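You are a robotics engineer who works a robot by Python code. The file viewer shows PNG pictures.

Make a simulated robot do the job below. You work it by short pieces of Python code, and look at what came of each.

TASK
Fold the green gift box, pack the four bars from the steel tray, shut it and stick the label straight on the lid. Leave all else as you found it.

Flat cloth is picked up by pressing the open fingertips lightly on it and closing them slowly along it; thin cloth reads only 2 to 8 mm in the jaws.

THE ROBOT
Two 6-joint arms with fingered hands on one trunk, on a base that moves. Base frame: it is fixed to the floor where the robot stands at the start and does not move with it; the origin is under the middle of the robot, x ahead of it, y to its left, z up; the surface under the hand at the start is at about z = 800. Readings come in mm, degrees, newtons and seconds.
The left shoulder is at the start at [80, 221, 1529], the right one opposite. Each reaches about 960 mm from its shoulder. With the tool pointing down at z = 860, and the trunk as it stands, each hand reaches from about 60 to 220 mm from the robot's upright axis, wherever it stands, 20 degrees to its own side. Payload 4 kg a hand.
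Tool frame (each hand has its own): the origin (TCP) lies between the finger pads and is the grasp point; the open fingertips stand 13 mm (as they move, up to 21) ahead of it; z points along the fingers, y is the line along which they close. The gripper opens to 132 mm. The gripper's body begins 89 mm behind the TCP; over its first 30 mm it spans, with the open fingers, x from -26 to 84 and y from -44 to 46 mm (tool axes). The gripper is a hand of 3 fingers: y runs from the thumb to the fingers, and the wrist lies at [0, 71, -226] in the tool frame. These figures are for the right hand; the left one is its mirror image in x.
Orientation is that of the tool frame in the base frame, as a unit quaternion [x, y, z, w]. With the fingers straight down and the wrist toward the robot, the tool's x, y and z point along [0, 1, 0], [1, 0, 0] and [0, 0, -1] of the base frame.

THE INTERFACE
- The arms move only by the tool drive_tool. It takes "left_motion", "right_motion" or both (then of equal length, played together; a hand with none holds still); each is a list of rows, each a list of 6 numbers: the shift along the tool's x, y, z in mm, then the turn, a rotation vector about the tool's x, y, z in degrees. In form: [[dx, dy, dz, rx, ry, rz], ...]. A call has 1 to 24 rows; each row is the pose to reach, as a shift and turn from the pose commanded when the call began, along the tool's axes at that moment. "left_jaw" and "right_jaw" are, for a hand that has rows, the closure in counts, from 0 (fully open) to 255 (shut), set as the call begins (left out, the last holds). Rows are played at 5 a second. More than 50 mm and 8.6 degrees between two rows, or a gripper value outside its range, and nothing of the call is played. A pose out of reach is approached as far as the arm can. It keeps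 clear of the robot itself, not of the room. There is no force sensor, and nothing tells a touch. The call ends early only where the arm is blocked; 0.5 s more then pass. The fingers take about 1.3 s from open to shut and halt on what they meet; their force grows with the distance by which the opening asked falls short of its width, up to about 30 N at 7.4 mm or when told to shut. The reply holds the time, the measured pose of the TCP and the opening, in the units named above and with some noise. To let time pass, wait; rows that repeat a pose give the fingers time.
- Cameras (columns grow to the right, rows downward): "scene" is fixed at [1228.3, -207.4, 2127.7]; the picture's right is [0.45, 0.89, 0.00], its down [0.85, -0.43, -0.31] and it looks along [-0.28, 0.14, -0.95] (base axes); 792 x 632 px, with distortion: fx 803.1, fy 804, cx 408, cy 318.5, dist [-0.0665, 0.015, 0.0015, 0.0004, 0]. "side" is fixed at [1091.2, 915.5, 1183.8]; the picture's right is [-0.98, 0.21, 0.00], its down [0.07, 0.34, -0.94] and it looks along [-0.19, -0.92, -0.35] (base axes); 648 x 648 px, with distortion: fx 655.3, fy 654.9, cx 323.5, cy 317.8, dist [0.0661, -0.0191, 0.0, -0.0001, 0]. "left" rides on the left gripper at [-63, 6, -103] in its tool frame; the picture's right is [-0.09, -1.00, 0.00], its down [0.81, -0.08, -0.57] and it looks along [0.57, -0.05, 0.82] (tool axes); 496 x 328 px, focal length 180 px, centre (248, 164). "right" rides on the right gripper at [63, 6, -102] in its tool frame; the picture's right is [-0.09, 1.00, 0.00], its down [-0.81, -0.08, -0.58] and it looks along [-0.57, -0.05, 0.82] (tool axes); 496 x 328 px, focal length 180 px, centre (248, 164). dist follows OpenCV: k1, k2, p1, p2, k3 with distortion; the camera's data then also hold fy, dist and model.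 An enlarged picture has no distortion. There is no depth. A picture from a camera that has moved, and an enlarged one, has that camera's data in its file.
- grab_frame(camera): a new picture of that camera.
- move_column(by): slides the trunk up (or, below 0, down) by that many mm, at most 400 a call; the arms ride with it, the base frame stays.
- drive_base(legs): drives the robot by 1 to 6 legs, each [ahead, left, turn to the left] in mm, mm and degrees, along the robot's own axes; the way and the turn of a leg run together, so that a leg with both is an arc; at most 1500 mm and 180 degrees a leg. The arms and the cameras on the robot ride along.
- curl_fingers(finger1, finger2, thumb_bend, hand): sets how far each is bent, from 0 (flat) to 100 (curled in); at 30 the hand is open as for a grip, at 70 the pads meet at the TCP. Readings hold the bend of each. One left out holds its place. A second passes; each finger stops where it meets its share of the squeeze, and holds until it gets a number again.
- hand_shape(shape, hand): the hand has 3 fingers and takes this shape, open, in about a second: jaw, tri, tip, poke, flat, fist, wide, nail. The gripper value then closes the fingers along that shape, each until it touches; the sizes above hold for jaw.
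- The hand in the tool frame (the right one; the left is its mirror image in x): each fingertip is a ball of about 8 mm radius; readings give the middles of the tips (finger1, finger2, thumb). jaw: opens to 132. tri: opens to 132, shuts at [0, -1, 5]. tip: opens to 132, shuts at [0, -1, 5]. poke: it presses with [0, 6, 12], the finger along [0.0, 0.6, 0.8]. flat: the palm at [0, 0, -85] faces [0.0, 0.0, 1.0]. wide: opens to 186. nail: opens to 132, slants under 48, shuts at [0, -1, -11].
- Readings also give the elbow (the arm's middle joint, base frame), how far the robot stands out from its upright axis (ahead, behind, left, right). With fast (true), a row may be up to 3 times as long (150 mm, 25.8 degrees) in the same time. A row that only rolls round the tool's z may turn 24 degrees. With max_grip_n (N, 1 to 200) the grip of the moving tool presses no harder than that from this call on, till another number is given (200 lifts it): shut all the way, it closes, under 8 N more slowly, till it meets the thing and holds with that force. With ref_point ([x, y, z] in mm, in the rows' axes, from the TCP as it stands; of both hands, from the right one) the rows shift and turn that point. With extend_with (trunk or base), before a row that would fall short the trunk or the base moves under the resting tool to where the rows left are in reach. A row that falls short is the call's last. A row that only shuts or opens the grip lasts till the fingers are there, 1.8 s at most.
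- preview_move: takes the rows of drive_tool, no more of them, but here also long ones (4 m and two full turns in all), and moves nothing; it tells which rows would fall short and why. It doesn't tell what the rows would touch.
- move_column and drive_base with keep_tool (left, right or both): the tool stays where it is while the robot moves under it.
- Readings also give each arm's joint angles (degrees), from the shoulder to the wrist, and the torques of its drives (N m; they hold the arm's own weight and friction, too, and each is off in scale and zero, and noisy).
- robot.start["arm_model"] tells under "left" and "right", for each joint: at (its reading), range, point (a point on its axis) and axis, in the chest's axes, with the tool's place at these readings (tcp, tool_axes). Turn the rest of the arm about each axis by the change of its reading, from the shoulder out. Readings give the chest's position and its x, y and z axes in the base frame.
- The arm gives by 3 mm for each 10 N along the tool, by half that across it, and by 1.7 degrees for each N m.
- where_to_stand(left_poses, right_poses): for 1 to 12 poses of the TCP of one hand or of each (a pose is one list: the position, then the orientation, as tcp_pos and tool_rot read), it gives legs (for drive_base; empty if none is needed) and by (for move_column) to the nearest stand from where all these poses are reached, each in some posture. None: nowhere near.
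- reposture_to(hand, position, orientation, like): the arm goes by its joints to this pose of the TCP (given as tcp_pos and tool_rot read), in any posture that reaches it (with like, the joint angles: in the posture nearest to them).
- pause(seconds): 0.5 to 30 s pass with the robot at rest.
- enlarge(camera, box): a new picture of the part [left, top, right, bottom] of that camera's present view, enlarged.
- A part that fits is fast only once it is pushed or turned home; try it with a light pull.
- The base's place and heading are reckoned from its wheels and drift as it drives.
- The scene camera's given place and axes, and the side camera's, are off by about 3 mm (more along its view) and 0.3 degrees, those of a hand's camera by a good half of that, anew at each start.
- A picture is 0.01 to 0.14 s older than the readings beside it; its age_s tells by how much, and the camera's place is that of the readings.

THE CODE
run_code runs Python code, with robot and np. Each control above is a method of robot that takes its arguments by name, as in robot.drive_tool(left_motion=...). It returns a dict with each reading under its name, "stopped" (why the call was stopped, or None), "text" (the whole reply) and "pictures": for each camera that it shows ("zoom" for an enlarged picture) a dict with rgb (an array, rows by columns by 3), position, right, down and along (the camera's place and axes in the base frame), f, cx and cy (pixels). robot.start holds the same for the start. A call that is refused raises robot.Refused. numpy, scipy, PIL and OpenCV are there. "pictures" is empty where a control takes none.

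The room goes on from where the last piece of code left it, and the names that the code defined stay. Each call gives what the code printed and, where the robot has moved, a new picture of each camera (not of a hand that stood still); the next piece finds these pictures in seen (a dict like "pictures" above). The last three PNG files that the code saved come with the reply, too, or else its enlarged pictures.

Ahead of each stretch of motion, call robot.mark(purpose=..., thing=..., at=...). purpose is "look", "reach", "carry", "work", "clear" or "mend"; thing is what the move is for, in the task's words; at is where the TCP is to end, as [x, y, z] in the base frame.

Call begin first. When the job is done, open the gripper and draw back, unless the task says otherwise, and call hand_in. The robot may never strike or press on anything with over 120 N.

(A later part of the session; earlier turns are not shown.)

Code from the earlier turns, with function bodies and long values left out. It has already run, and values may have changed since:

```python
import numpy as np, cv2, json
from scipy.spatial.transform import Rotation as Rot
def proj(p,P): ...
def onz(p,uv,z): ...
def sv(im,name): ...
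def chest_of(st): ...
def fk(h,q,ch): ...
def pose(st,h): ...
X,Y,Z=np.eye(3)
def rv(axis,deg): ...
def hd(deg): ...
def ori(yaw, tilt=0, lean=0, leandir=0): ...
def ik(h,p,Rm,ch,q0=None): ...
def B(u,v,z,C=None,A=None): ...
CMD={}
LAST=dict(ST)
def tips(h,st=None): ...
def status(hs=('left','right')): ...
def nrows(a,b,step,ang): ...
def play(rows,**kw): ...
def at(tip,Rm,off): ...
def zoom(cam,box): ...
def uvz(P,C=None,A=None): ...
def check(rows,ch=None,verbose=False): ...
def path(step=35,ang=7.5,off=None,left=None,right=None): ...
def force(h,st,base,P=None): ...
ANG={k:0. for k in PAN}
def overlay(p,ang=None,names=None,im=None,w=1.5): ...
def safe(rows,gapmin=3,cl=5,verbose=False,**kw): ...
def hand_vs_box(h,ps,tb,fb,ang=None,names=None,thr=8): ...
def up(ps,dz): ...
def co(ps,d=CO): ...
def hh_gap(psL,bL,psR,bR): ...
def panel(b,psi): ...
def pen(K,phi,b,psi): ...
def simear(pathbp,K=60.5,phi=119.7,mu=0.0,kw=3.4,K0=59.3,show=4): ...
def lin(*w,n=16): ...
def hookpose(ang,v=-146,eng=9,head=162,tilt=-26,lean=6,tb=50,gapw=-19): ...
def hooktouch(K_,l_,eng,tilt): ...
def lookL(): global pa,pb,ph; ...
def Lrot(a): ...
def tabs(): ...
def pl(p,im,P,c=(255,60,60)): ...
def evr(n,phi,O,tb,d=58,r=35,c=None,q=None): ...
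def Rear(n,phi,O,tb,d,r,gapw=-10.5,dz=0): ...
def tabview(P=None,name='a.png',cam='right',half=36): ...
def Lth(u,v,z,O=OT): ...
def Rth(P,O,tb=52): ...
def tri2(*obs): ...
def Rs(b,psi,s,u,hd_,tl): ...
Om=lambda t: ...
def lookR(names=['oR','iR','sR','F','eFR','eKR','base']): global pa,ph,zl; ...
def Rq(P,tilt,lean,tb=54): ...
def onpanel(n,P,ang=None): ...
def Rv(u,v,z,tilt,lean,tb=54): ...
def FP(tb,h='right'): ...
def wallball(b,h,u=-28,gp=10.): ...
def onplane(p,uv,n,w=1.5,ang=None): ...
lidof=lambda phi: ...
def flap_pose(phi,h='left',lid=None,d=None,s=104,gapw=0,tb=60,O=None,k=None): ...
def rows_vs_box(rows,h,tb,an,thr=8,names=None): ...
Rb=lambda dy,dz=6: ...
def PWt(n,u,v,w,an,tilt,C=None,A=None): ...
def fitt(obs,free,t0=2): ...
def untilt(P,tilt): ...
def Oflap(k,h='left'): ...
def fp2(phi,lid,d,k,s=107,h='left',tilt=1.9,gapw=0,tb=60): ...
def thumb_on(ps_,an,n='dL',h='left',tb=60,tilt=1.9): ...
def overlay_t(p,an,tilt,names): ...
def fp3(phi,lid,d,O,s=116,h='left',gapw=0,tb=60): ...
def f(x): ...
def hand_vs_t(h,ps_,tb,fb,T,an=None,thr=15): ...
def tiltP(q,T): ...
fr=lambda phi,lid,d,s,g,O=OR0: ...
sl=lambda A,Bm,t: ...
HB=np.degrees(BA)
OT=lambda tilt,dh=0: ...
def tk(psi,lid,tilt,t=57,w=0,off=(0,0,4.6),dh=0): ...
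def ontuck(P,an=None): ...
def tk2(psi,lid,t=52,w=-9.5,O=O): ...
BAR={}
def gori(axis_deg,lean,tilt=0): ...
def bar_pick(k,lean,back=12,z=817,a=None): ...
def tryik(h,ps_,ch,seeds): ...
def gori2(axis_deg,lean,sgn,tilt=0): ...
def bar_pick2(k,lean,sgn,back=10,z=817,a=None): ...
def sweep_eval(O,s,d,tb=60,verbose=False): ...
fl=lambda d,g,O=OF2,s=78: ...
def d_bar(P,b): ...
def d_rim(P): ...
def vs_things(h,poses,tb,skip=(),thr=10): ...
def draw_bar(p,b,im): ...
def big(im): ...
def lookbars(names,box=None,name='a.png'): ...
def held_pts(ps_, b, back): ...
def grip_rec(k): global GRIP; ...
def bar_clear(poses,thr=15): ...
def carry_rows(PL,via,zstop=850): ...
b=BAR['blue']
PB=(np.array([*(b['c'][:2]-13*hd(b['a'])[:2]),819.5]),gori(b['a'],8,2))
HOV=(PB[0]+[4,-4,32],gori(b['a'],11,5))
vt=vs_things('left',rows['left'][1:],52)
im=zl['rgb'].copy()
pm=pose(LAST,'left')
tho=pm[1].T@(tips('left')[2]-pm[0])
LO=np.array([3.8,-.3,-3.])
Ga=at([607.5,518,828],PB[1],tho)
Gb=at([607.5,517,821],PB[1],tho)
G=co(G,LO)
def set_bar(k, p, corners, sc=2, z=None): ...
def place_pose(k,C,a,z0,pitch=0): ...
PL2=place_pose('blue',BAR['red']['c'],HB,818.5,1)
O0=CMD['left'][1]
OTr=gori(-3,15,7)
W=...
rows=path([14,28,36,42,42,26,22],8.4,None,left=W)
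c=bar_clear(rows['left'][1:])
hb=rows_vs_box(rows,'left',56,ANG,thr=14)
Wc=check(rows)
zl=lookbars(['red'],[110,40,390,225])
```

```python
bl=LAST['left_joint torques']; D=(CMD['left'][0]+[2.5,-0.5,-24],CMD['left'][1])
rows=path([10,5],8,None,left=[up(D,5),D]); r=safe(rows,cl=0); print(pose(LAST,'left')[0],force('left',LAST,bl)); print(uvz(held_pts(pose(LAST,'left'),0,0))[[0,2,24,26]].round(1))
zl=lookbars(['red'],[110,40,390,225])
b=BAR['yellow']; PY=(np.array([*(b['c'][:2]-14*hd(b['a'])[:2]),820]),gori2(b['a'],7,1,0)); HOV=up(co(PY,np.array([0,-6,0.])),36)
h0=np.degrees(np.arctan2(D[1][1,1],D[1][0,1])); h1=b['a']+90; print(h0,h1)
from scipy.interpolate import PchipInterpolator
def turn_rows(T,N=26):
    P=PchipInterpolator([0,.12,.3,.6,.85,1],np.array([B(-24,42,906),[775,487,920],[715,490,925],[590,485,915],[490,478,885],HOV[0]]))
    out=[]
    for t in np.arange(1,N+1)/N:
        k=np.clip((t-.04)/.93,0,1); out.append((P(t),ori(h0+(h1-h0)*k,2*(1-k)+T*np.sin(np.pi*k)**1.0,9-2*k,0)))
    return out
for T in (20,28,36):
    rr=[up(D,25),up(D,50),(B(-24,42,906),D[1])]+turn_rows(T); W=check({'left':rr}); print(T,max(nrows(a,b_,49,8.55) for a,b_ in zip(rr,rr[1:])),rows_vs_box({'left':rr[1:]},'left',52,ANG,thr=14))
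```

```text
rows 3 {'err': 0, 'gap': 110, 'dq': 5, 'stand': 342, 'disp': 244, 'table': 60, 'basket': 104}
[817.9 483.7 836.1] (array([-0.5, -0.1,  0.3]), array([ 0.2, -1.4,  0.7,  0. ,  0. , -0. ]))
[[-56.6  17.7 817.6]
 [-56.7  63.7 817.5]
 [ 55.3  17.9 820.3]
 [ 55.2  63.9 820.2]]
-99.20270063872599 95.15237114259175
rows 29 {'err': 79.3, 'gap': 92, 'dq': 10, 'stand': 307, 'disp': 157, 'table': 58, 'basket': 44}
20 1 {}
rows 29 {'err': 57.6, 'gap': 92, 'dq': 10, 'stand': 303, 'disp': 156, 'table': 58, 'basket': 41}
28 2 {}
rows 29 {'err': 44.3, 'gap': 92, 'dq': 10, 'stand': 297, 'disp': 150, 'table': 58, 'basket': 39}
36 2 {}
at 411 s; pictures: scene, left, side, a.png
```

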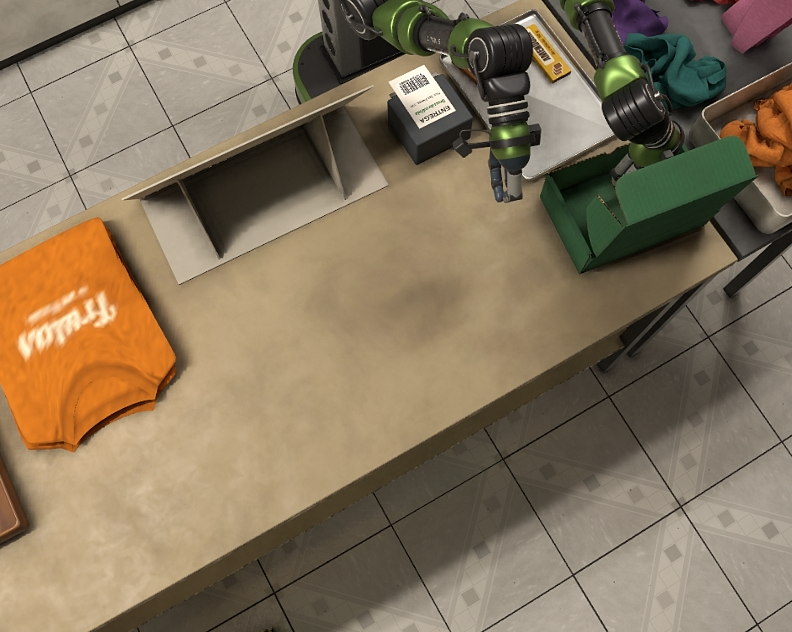

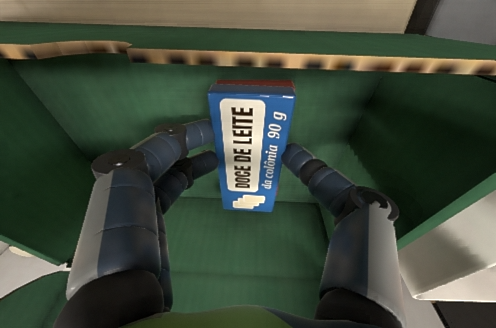

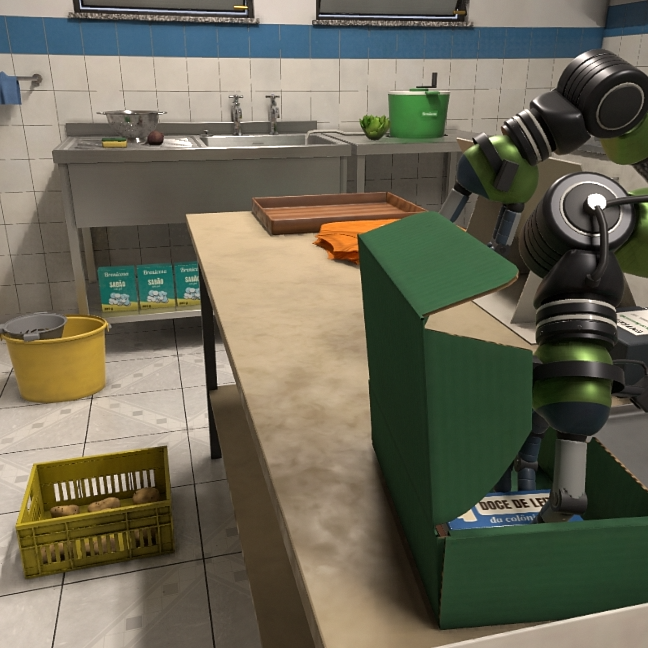

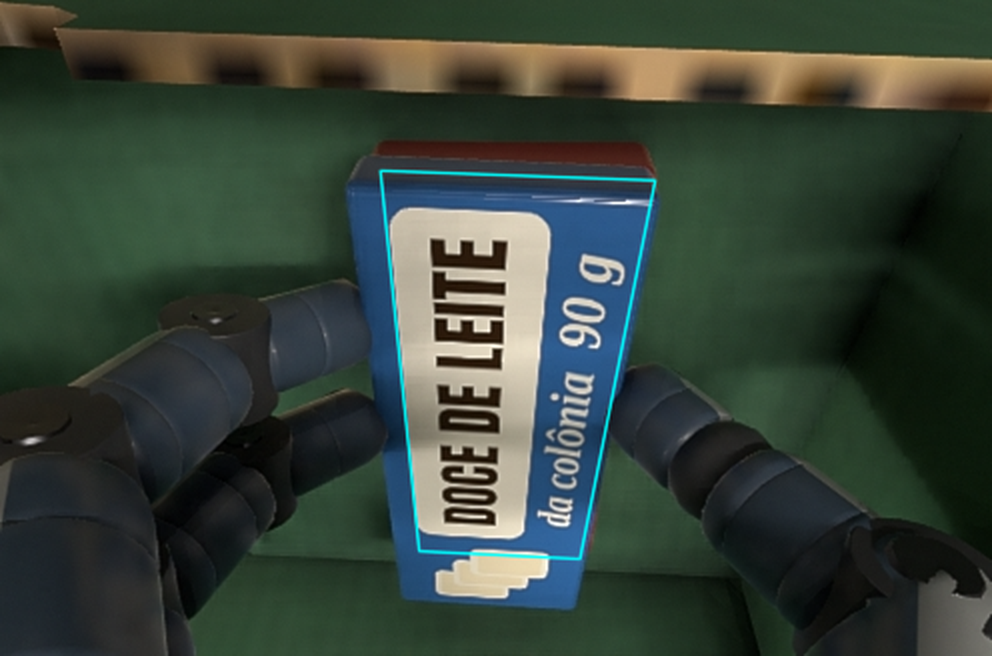

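```python
ch=chest_of(LAST)
PA=(B(-40,42,912),D[1]); qA,e=ik('left',*PA,ch,np.array(LAST['left_joint angles'],float)); PH=up(HOV,12); qB,e2=ik('left',*PH,ch,np.array([-6,-8,0,128,39,-101,112.])); print(qA.round(),e,qB.round(),e2)
def fkp(q,h='left'):
    p,Rm,_=fk(h,q,ch); return p+np.array([4,.5,-4]),Rm
def jpath(qA,qB,bump,N=200,h='left'):
    return [fkp(qA+(qB-qA)*t+np.array(bump)*np.sin(np.pi*t),h) for t in np.linspace(0,1,N+1)]
def thin(poses,step=47,ang=8.45):
    out=[]; cur=poses[0]; prev=poses[0]
    for p_ in poses[1:]:
        if np.linalg.norm(p_[0]-cur[0])>step or np.degrees(Rot.from_matrix(p_[1]@cur[1].T).magnitude())>ang: out.append(prev); cur=prev
        prev=p_
    return out+[poses[-1]]
for bump in ([0]*7,[0,-5,0,-8,0,-10,0],[0,-9,0,-8,0,-10,0]):
    rr=thin(jpath(qA,qB,bump,600)); print(bump,len(rr),[tuple(p_[0].round().astype(int).tolist()) for p_ in rr[::2]],rows_vs_box({'left':rr},'left',52,ANG,thr=20),vs_things('left',rr,52,thr=25))
```

```text
[ -14.   46.    0.   63.  -40. -100.  -93.] 5.302343264156256e-13 [  -7.   -6.    0.  133.   39. -106.  118.] 1.6744387073526402e-11
[0, 0, 0, 0, 0, 0, 0] 26 [(800, 480, 906), (805, 468, 899), (808, 461, 896), (805, 461, 897), (796, 465, 898), (781, 474, 897), (758, 485, 894), (729, 495, 889), (692, 503, 881), (648, 506, 872), (599, 503, 865), (542, 494, 861), (482, 480, 865)] {'thumb/F': -8} {'thumb/rim': 24, 'thumb/blue': 20, 'thumb/yellow': 24}
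[0, -5, 0, -8, 0, -10, 0] 25 [(789, 482, 891), (772, 474, 853), (753, 472, 821), (731, 477, 796), (707, 485, 778), (681, 496, 768), (653, 506, 765), (623, 514, 769), (593, 518, 780), (560, 515, 797), (524, 505, 820), (485, 487, 848), (459, 473, 868)] {'thumb/F': -8, 'fing/F': -10, 'thumb/table': -68, 'thumb/base': 9, 'fing/table': -28, 'fing/base': -8} {'thumb/red': 18, 'thumb/rim': -8, 'fing/red': 6, 'thumb/blue': -10, 'fing/rim': -10, 'body/blue': 2, 'body/rim': 13, 'fing/blue': -5, 'cam/blue': 23, 'body/yellow': 10, 'thumb/yellow': -12, 'fing/yellow': 23}
[0, -9, 0, -8, 0, -10, 0] 25 [(785, 483, 885), (761, 476, 836), (733, 476, 796), (704, 482, 765), (674, 492, 743), (644, 503, 731), (615, 513, 729), (588, 520, 738), (562, 522, 754), (537, 518, 778), (510, 506, 809), (479, 487, 846), (459, 473, 868)] {'fing/F': -10, 'thumb/F': -8, 'thumb/table': -101, 'thumb/base': 11, 'fing/table': -67, 'fing/base': -5, 'body/table': -10, 'cam/table': 2} {'thumb/red': 20, 'fing/red': 13, 'thumb/rim': -12, 'fing/rim': -10, 'thumb/blue': 3, 'fing/blue': -10, 'body/blue': -21, 'body/rim': -8, 'cam/blue': -5, 'body/yellow': -25, 'thumb/yellow': -10, 'cam/yellow': 21, 'fing/yellow': 21}
at 411 s; pictures: none, as the robot has not moved
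```

```python
Pc=held_pts(pose(LAST,'left'),0,0).mean(0); BAR['blue'].update(c=Pc,a=HB,z0=818.5)
def jpath2(qA,qB,bump,N=600,pw=0.65,h='left'):
    return [fkp(qA+(qB-qA)*t+np.array(bump)*np.sin(np.pi*t**pw),h) for t in np.linspace(0,1,N+1)]
rr=thin(jpath2(qA,qB,[0,-1,0,9,0,-4,0])); print(len(rr),[tuple(p_[0].round().astype(int).tolist()) for p_ in rr[::2]])
hb=rows_vs_box({'left':rr},'left',52,ANG,thr=20); vt=vs_things('left',rr,52,thr=25); print(hb,vt)
lift=[up(D,24),(D[0]+[-4,0,52],D[1]),PA]
allr={'left':lift+rr+[HOV]}; Wc=check(allr); print(max(nrows(a,b_,49.5,8.58) for a,b_ in zip(allr['left'],allr['left'][1:])),rows_vs_box({'left':lift},'left',53,ANG,thr=14))
assert min([*hb.values(),*vt.values(),99])>=10 and Wc['err']<1
robot.mark(purpose='clear',thing='blue bar in the gift box',at=PA[0].round().tolist())
r=play({'left':[CMD['left']]},left_jaw=143); r=safe({'left':lift}); zl=lookbars(['blue'],None,'c.png')
robot.mark(purpose='reach',thing='yellow bar on the steel tray',at=PY[0].round().tolist())
r=safe({'left':rr[:24]}) ; r=safe({'left':rr[24:]+[HOV]}); status(['left'])
zl=zoom('left',[110,10,390,195]); im=zl['rgb'].copy(); draw_bar(zl,BAR['yellow'],im)
for y,col in ((515,(255,0,0)),(525,(0,255,0))): cv2.polylines(im,[np.round(proj(zl,[[x,y,820] for x in np.linspace(400,540,10)])*8).astype(np.int32)],False,col,1,cv2.LINE_AA,3)
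sv(big(im),'a.png')
```

```text
27 [(799, 481, 921), (803, 469, 929), (803, 463, 937), (798, 462, 944), (788, 467, 948), (772, 475, 947), (749, 486, 942), (720, 496, 931), (685, 504, 917), (643, 507, 901), (597, 505, 885), (545, 496, 873), (489, 482, 868), (459, 473, 868)]
{} {}
rows 31 {'err': 0, 'gap': 86, 'dq': 11, 'stand': 336, 'disp': 176, 'table': 58, 'basket': 45}
1 {}
rows 3 {'err': 0, 'gap': 94, 'dq': 11, 'stand': 340, 'disp': 251, 'table': 84, 'basket': 116}
rows 24 {'err': 0, 'gap': 86, 'dq': 8, 'stand': 337, 'disp': 183, 'table': 74, 'basket': 45}
rows 4 {'err': 0, 'gap': 177, 'dq': 8, 'stand': 336, 'disp': 176, 'table': 58, 'basket': 73}
l tcp [454.1 474.5 858.5] off [-5.4  1.1  2.5] [-0.2 -0.1  0. ] w 58.1 q [  -7   -8  132   39 -104  116] {'stand': 336, 'disp': 175, 'table': 57, 'basket': 73}
   tips [[463.4, 512.8, 854.6], [439.0, 510.5, 850.9], [458.2, 436.4, 854.4]] bend [53.0, 53.0, 52.0] tq [0.2, 0.6, -4.5, 4.81, 0.64, 0.7, -0.29]
chest [54.1, 355.0, 1294.2] t 421.3 gap
at 421 s; pictures: scene, left, side, c.png, a.png
```

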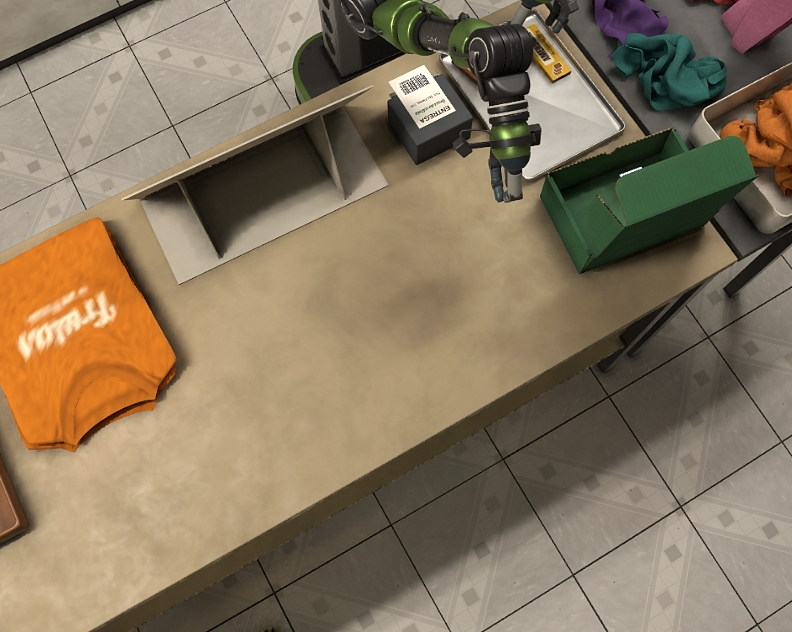

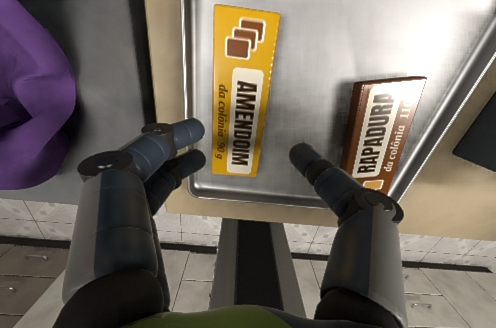

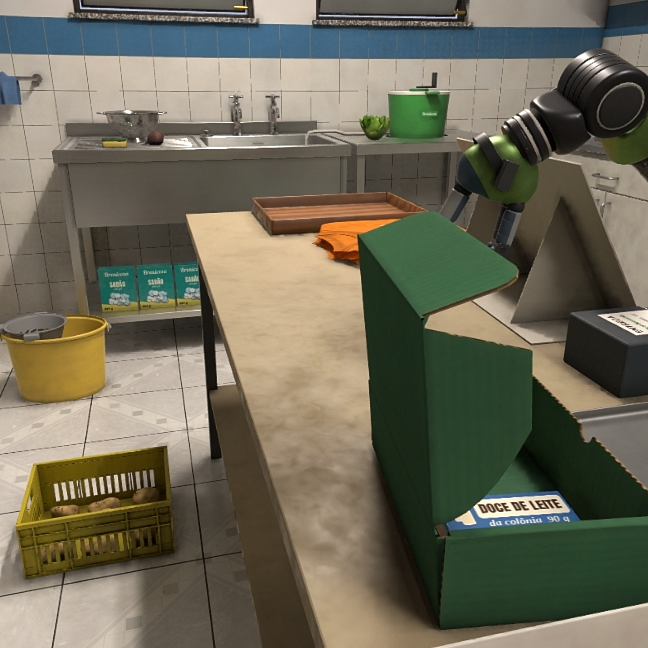

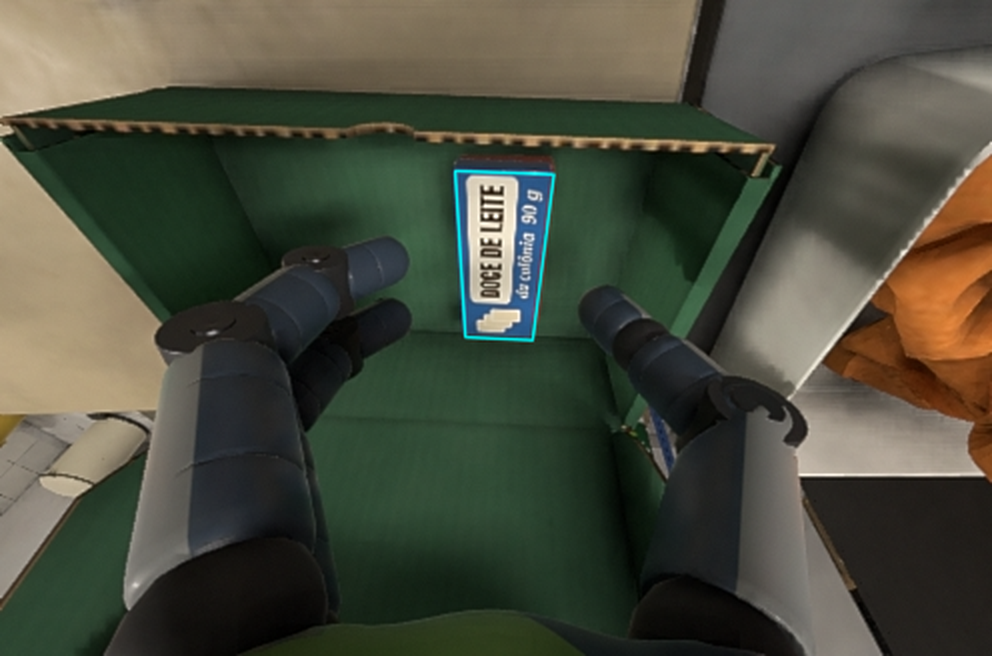

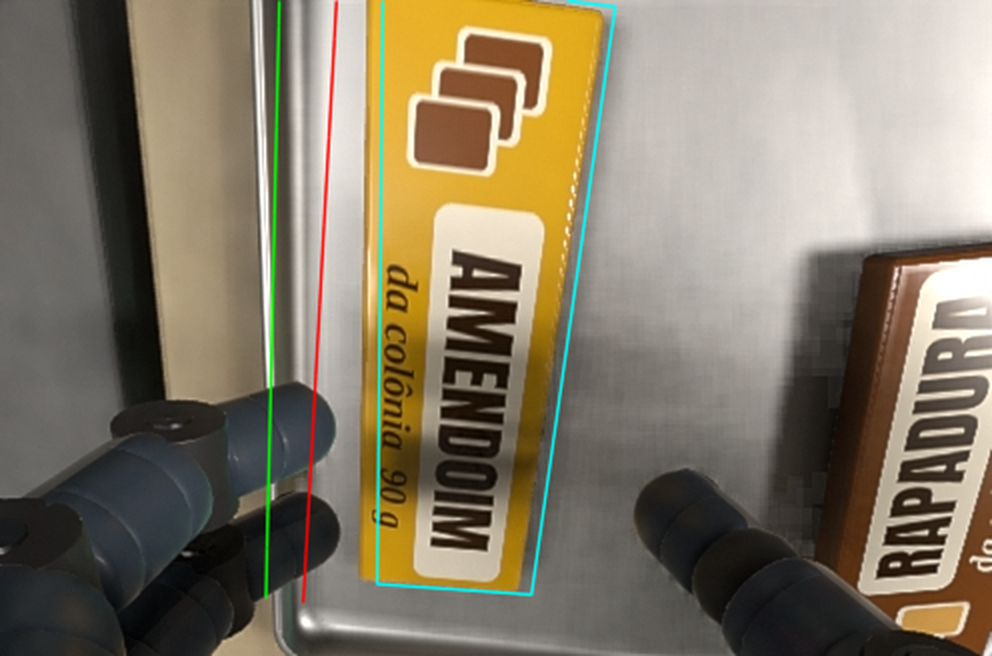

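```python
set_bar('yellow',zl,[(519,591),(360,580),(368,-8),(604,10)])
LO=np.array([5.2,-1.,-2.8]); O=PY[1]
Ga=(np.array([459,475.3,833.]),O); Gb=(np.array([459,474.8,825.]),O); G=(np.array([459,472.3,819.3]),O)
rows=path([14,8,8],8,None,left=[co(Ga,LO),co(Gb,LO),co(G,LO)]); G=co(G,LO)
robot.mark(purpose='reach',thing='yellow bar on the steel tray',at=(G[0]-LO).round().tolist())
r=safe(rows,cl=0); print(pose(LAST,'left')[0],tips('left'))
r=play({'left':[CMD['left']]},left_jaw=255,max_grip_n=15); status(['left'])
zl=lookbars(['yellow'],[90,0,410,212])
```

```text
yellow [472.8 483.7 818. ] 4.4 125.1 43.2
rows 5 {'err': 0, 'gap': 182, 'dq': 2, 'stand': 331, 'disp': 158, 'table': 19, 'basket': 66}
[459.9 470.7 820.1] [[469.2 509.  816.4]
 [444.9 508.4 813.1]
 [463.9 432.6 815.8]]
l tcp [459.9 470.5 820. ] off [-4.3 -0.8  3.5] [ 0.1 -0.2 -0.2] w 40.0 q [ -8  -9 127  38 -98 112] {'stand': 330, 'disp': 157, 'table': 19, 'basket': 71}
   tips [[469.0, 502.5, 816.9], [446.5, 499.3, 813.6], [463.1, 443.9, 816.4]] bend [56.0, 57.0, 59.0] tq [0.04, -0.81, -2.99, 3.91, 0.55, 0.28, -0.14]
chest [54.0, 354.9, 1294.2] t 424.0 gap
at 424 s; pictures: scene, left, side, a.png
```

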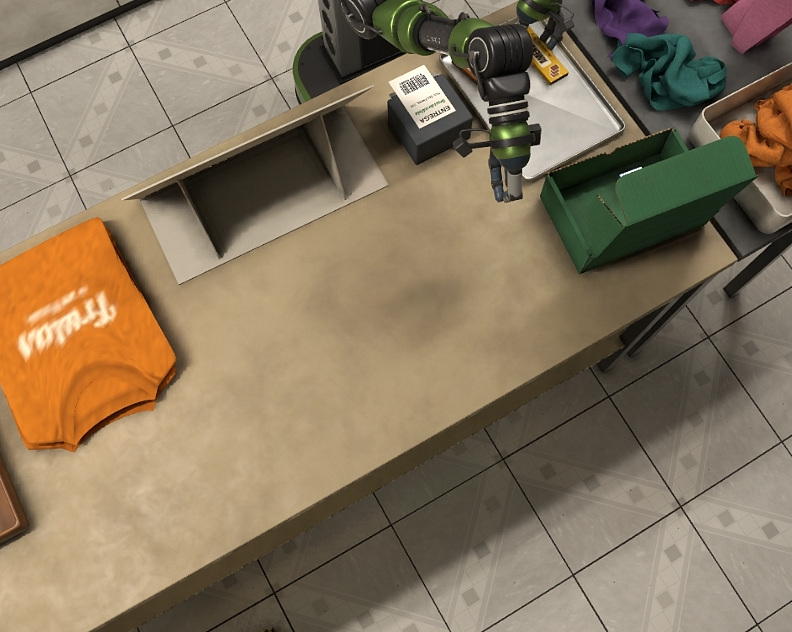

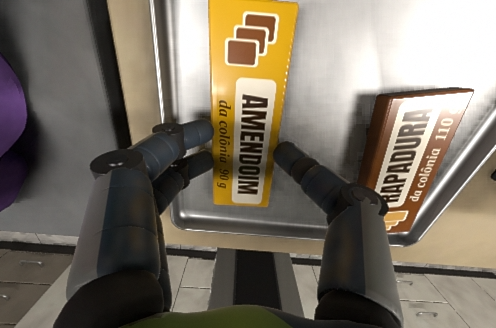

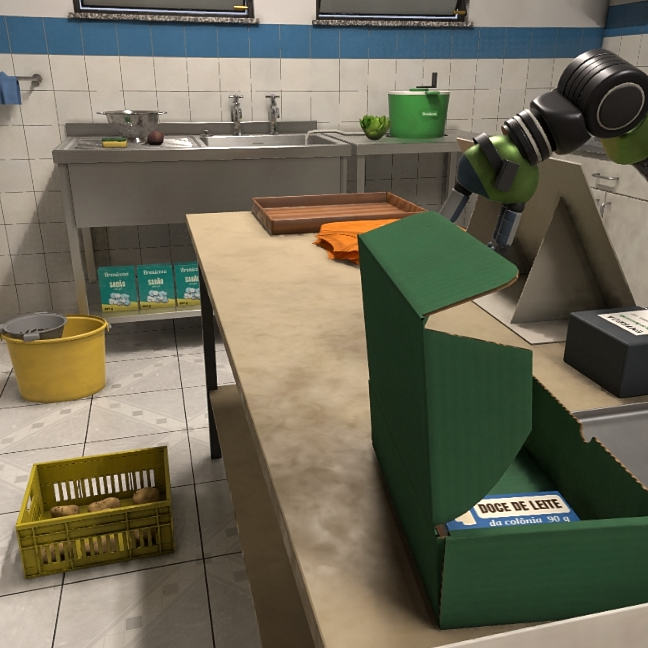

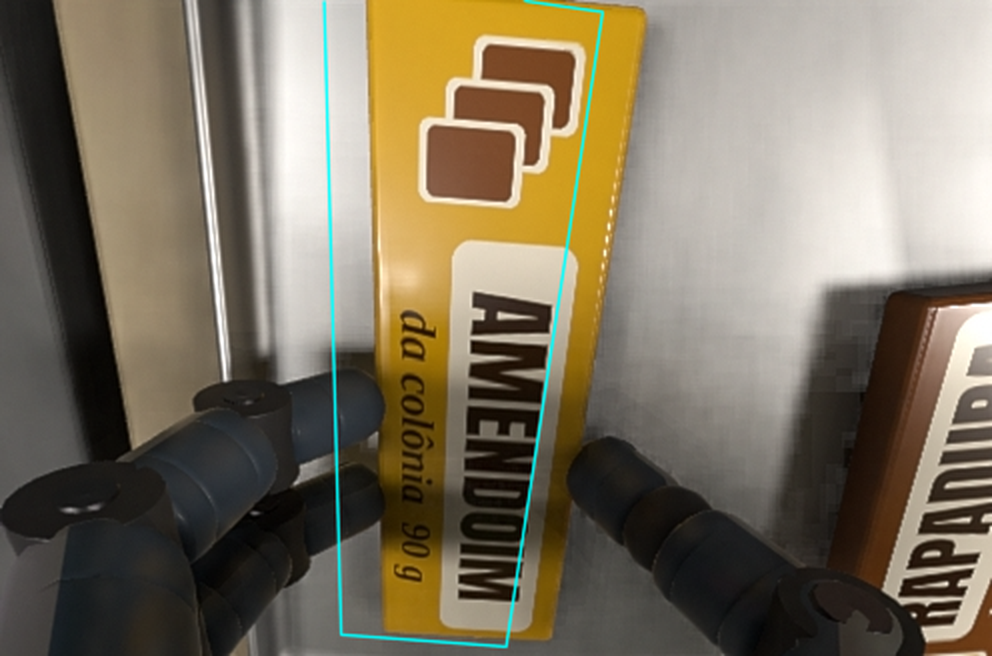

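```python
set_bar('yellow',zl,[(552,640),(385,632),(367,-12),(646,8)]); grip_rec('yellow')
PL3=place_pose('yellow',B(0,-44,0),HB,802.5,2); print(uvz(PL3[0][None]),hand_vs_box('left',PL3,54,54,ANG,thr=14),vs_things('left',[PL3],54,skip=('yellow',),thr=14),ik('left',*PL3,chest_of(LAST),np.array([-8,56,0,30,40,-79,85.])))
robot.mark(purpose='carry',thing='yellow bar into the gift box',at=PL3[0].round().tolist())
r=safe({'left':[up(G,12),(G[0]+[4,0,28],G[1])]},cl=0); status(['left'])
zl2=lookbars([],[90,0,410,212])
```

```text
yellow [474.8 474.8 818. ] 6.6 124.9 42.6
[[-15.9 -46.6 820. ]] {'thumb/table': 8, 'thumb/base': 5, 'thumb/eFR': 8, 'thumb/oR': 12, 'thumb/sR': 11, 'thumb/iR': 5, 'fing/table': 5, 'fing/base': 2} {'fing/blue': 11} (array([ -9.3,  52.5,   0. ,  35.3,  40.2, -79.7,  84.7]), 1.3312099075048238e-12)
rows 2 {'err': 0, 'gap': 179, 'dq': 2, 'stand': 332, 'disp': 162, 'table': 31, 'basket': 69}
l tcp [464.7 472.  848.4] off [-3.5  0.7  3.9] [-0.1 -0.1 -0.1] w 40.0 q [  -7   -7  130   39 -103  115] {'stand': 332, 'disp': 168, 'table': 48, 'basket': 73}
   tips [[473.7, 504.0, 845.2], [451.2, 500.7, 842.0], [467.4, 446.1, 844.4]] bend [56.0, 57.0, 59.0] tq [-0.73, 2.34, -4.0, 4.96, 0.73, 0.51, -0.29]
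chest [54.5, 354.8, 1294.1] t 424.9 gap
at 425 s; pictures: scene, left, side, a.png
```

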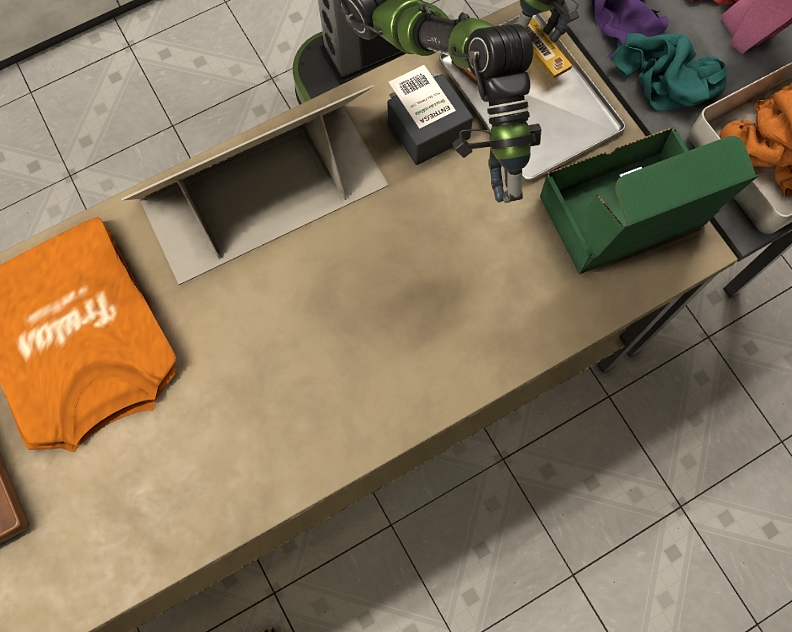

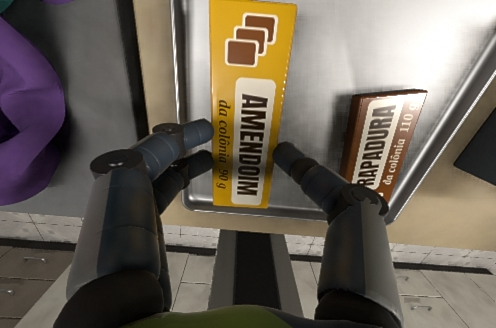

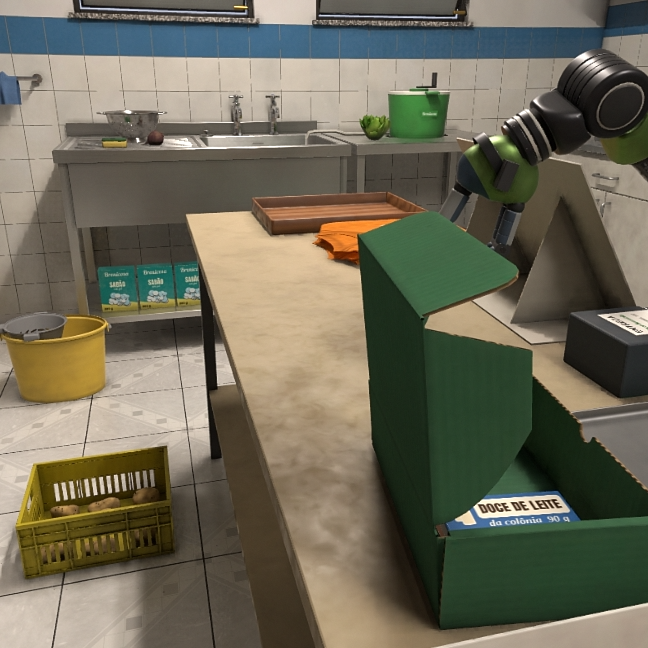

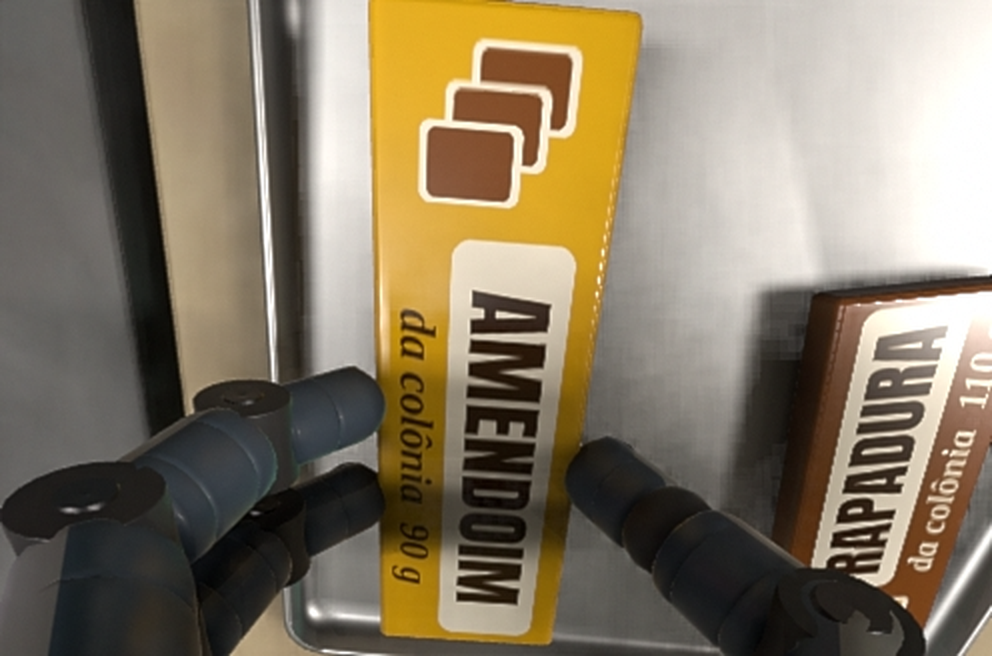

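```python
PL3=place_pose('yellow',B(0,-42,0),HB,802.5,2); O0=CMD['left'][1]; OT2=place_pose('yellow',B(0,-42,0),HB,802.5,4)[1]
W=[(np.array([500,466,878.]),sl(O0,OT2,.25)),(np.array([580,447,905.]),sl(O0,OT2,.6)),(np.array([660,426,917.]),OT2),(np.array([745,408,918.]),OT2),(np.array([*PL3[0][:2]+[-12,1],912]),sl(OT2,PL3[1],.5)),(np.array([*PL3[0][:2]+[-2,0],890]),PL3[1]),(np.array([*PL3[0][:2],848]),PL3[1])]
rows=path([26,44,44,44,30,25,22],8.4,None,left=W)
c=bar_clear(rows['left']); hb=rows_vs_box(rows,'left',57,ANG,thr=16); print(c,hb); Wc=check(rows); print(min(hh_gap(a,(57,57),pose(LAST,'right'),(72,72)) for a in rows['left']))
assert min([*c.values(),*hb.values(),99])>=5 and Wc['err']<1
r=safe(rows); status(['left']); print(uvz(held_pts(pose(LAST,'left'),0,0))[[0,2,24,26]].round())
ph=robot.grab_frame(camera='left')['pictures']['left']; sv(big(draw_bar(ph,BAR['blue'],overlay(ph,names=['base','sL','sR']))),'a.png')
```

```text
{} {'thumb/eFR': 15, 'thumb/sR': 11, 'thumb/iR': 11}
rows 13 {'err': 0, 'gap': 88, 'dq': 11, 'stand': 296, 'disp': 174, 'table': 63, 'basket': 44}
85
rows 13 {'err': 0, 'gap': 88, 'dq': 11, 'stand': 296, 'disp': 174, 'table': 63, 'basket': 44}
l tcp [809.6 401.  852.4] off [-2.8  0.6  4.4] [ 0.1 -0.3  0.1] w 39.8 q [ -9  50  46  40 -85  90] {'stand': 346, 'disp': 220, 'table': 80, 'basket': 162}
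   tips [[824.7, 429.5, 849.9], [802.3, 431.8, 845.6], [807.3, 375.1, 848.3]] bend [56.0, 57.0, 59.0] tq [0.08, 15.82, -3.66, 5.27, 0.67, 0.37, -0.26]
chest [55.0, 355.9, 1295.6] t 428.3 gap 
[[-66. -63. 832.]
 [-66. -21. 833.]
 [ 61. -63. 838.]
 [ 61. -20. 838.]]
at 428 s; pictures: scene, left, side, a.png
```

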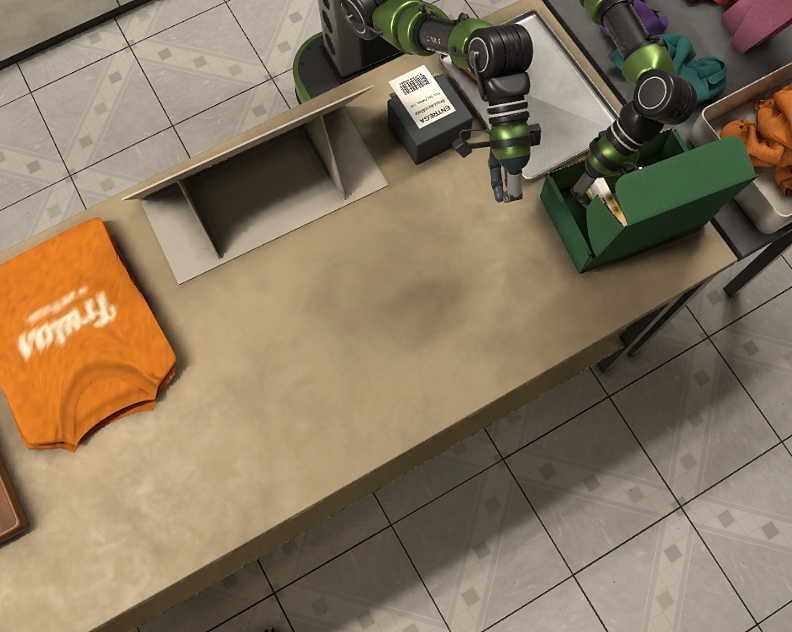

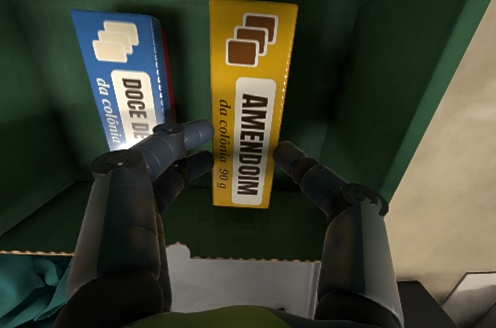

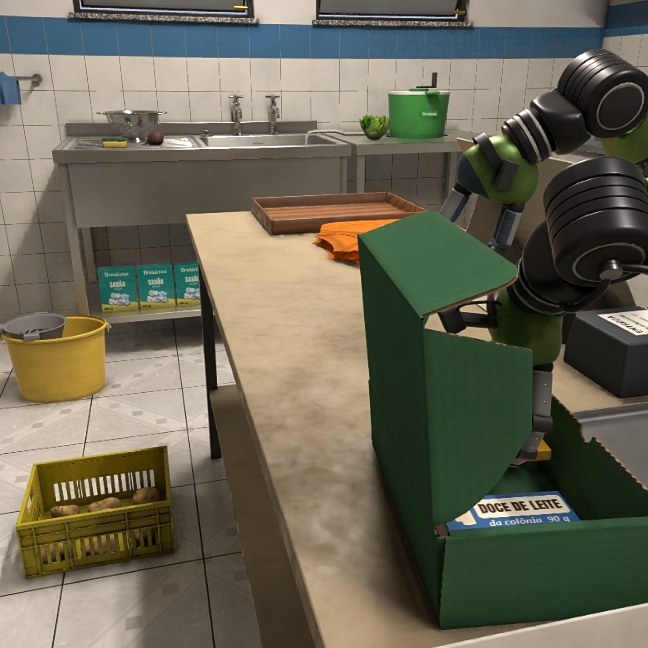

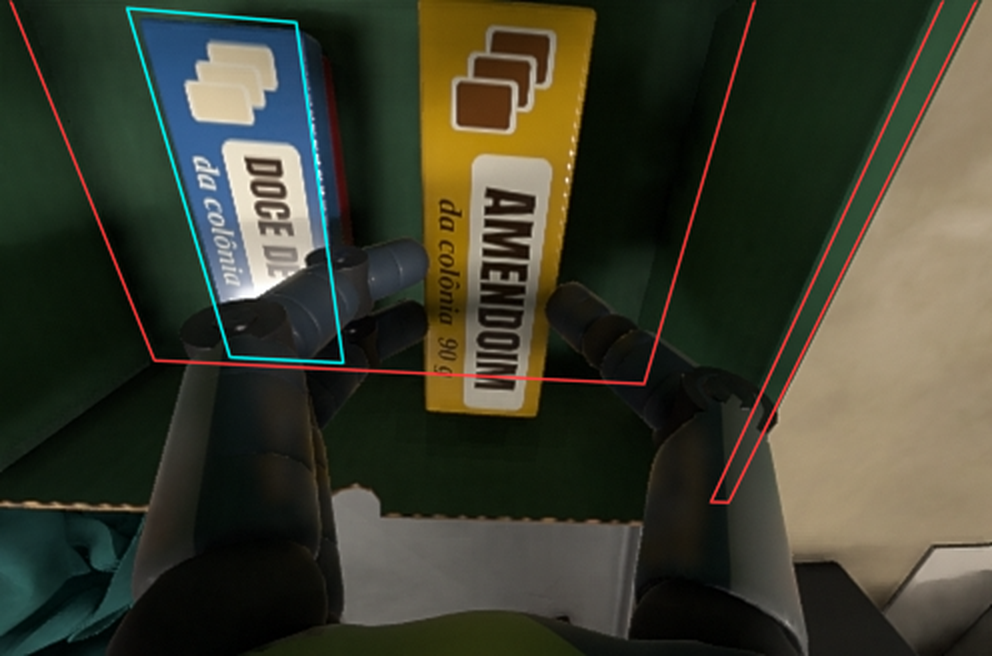

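```python
bl=LAST['left_joint torques']; D=(CMD['left'][0]+[4.5,-0.5,-32.3],rv(hd(HB-90),-1.2)@CMD['left'][1])
rows=path([14,5],8,None,left=[up(D,5),D]); r=safe(rows,cl=0); print(pose(LAST,'left')[0],force('left',LAST,bl)); print(uvz(held_pts(pose(LAST,'left'),0,0))[[0,2,24,26]].round(1))
Pc=held_pts(pose(LAST,'left'),0,0).mean(0); BAR['yellow'].update(c=Pc,a=HB,z0=802.5)
b=BAR['brown']; PBR=(np.array([*(b['c'][:2]-12*hd(b['a'])[:2]),820]),gori2(b['a'],7,1,0)); HOV=up(co(PBR,np.array([4,0,-2.])),42); O0=D[1]
print(vs_things('left',[PBR],52,thr=16))
W=[up(D,40),(D[0]+[-14,2,90],O0),(np.array([735,396,918.]),sl(O0,HOV[1],.25)),(np.array([640,382,912.]),sl(O0,HOV[1],.55)),(np.array([540,364,895.]),sl(O0,HOV[1],.85)),HOV]
rows=path([22,28,42,48,48,36],8.4,None,left=W); hb=rows_vs_box({'left':rows['left'][1:]},'left',53,ANG,thr=14); vt=vs_things('left',rows['left'][1:],52,thr=16); print(hb,vt); Wc=check(rows); print(min(hh_gap(a,(53,53),pose(LAST,'right'),(72,72)) for a in rows['left']))
zl=lookbars([],[90,0,410,212])
```

```text
rows 3 {'err': 0, 'gap': 116, 'dq': 10, 'stand': 354, 'disp': 218, 'table': 43, 'basket': 166}
[813.8 400.5 819.8] (array([ 0.1, -0.1, -0. ]), array([ 0.2,  0.6, -0.3,  0. ,  0.1,  0.1]))
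[[-62.6 -63.  801. ]
 [-62.7 -20.7 801. ]
 [ 64.7 -62.8 803.1]
 [ 64.6 -20.5 803. ]]
{'thumb/brown': 7, 'thumb/rim': 5, 'thumb/disp': 15, 'fing/brown': 5}
{} {}
rows 15 {'err': 0, 'gap': 54, 'dq': 14, 'stand': 214, 'disp': 84, 'table': 62, 'basket': 59}
75
at 429 s; pictures: scene, left, side, a.png
```

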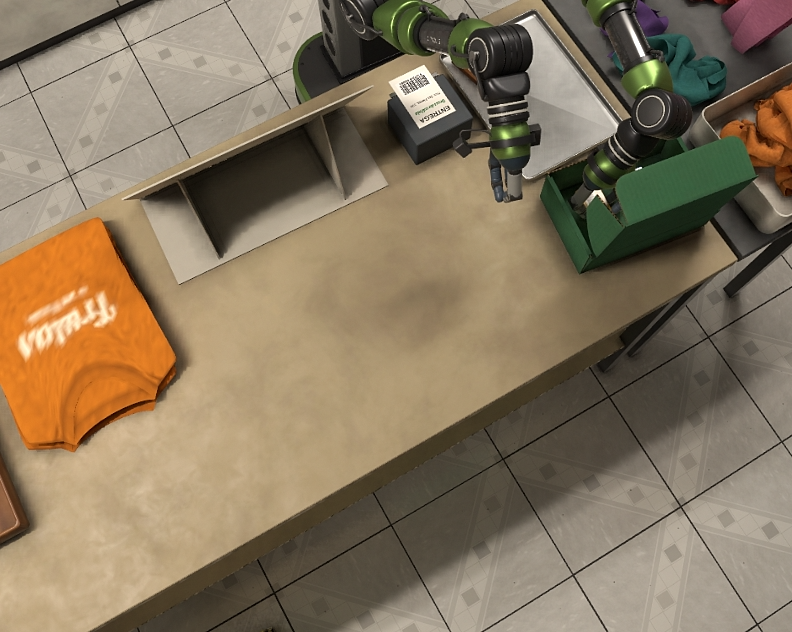

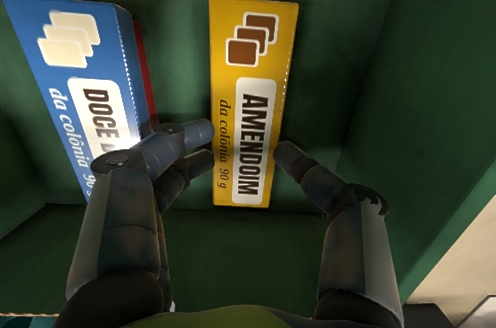

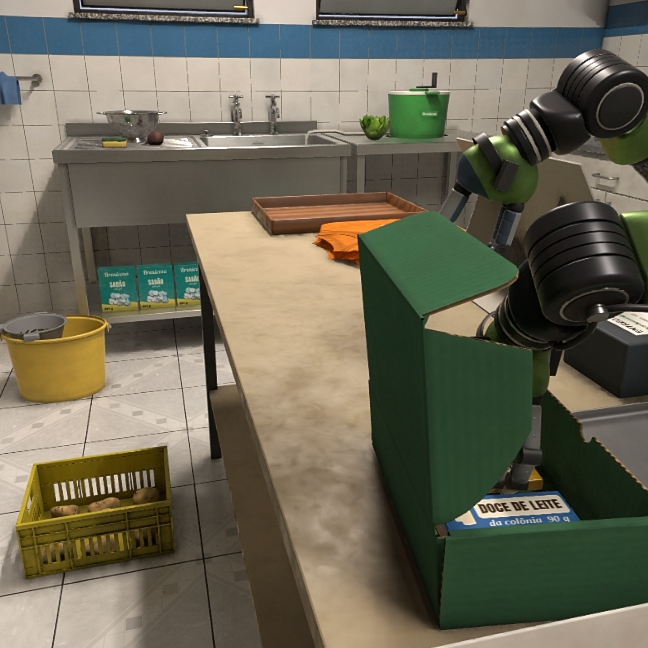

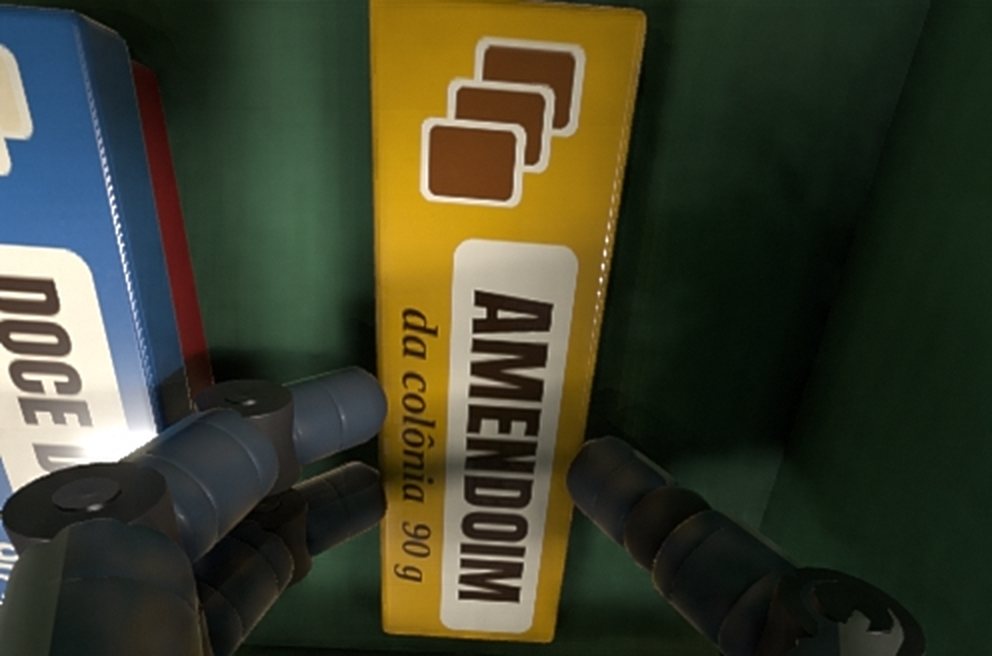

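```python
robot.mark(purpose='clear',thing='yellow bar in the gift box',at=W[1][0].round().tolist())
r=play({'left':[CMD['left']]},left_jaw=152); r=safe({'left':rows['left'][:4]}); zl=lookbars(['yellow','blue'],None,'c.png')
robot.mark(purpose='reach',thing='brown bar on the steel tray',at=PBR[0].round().tolist())
r=safe({'left':rows['left'][4:]},left_jaw=137); status(['left'])
zl=zoom('left',[130,0,470,225]); im=zl['rgb'].copy(); draw_bar(zl,BAR['brown'],im)
for y,z,col in ((295,820,(255,0,0)),(266,871,(0,255,0))): cv2.polylines(im,[np.round(proj(zl,[[x,y,z] for x in np.linspace(400,520,10)])*8).astype(np.int32)],False,col,1,cv2.LINE_AA,3)
sv(big(im),'a.png')
```

```text
rows 4 {'err': 0, 'gap': 101, 'dq': 8, 'stand': 340, 'disp': 224, 'table': 63, 'basket': 168}
rows 11 {'err': 0, 'gap': 54, 'dq': 11, 'stand': 214, 'disp': 84, 'table': 62, 'basket': 59}
l tcp [446.  350.4 863.6] off [-4.6  0.6  3.6] [ 0.2 -0.4 -0. ] w 60.5 q [-32  -4 129  22 -90 141] {'stand': 216, 'disp': 85, 'table': 63, 'basket': 124}
   tips [[448.7, 390.1, 859.6], [424.8, 383.6, 857.3], [456.8, 312.5, 859.7]] bend [52.0, 52.0, 52.0] tq [-0.9, 2.3, -4.48, 4.63, 0.37, 0.88, -0.15]
chest [54.1, 355.4, 1294.5] t 435.1 gap
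at 435 s; pictures: scene, left, side, c.png, a.png
```

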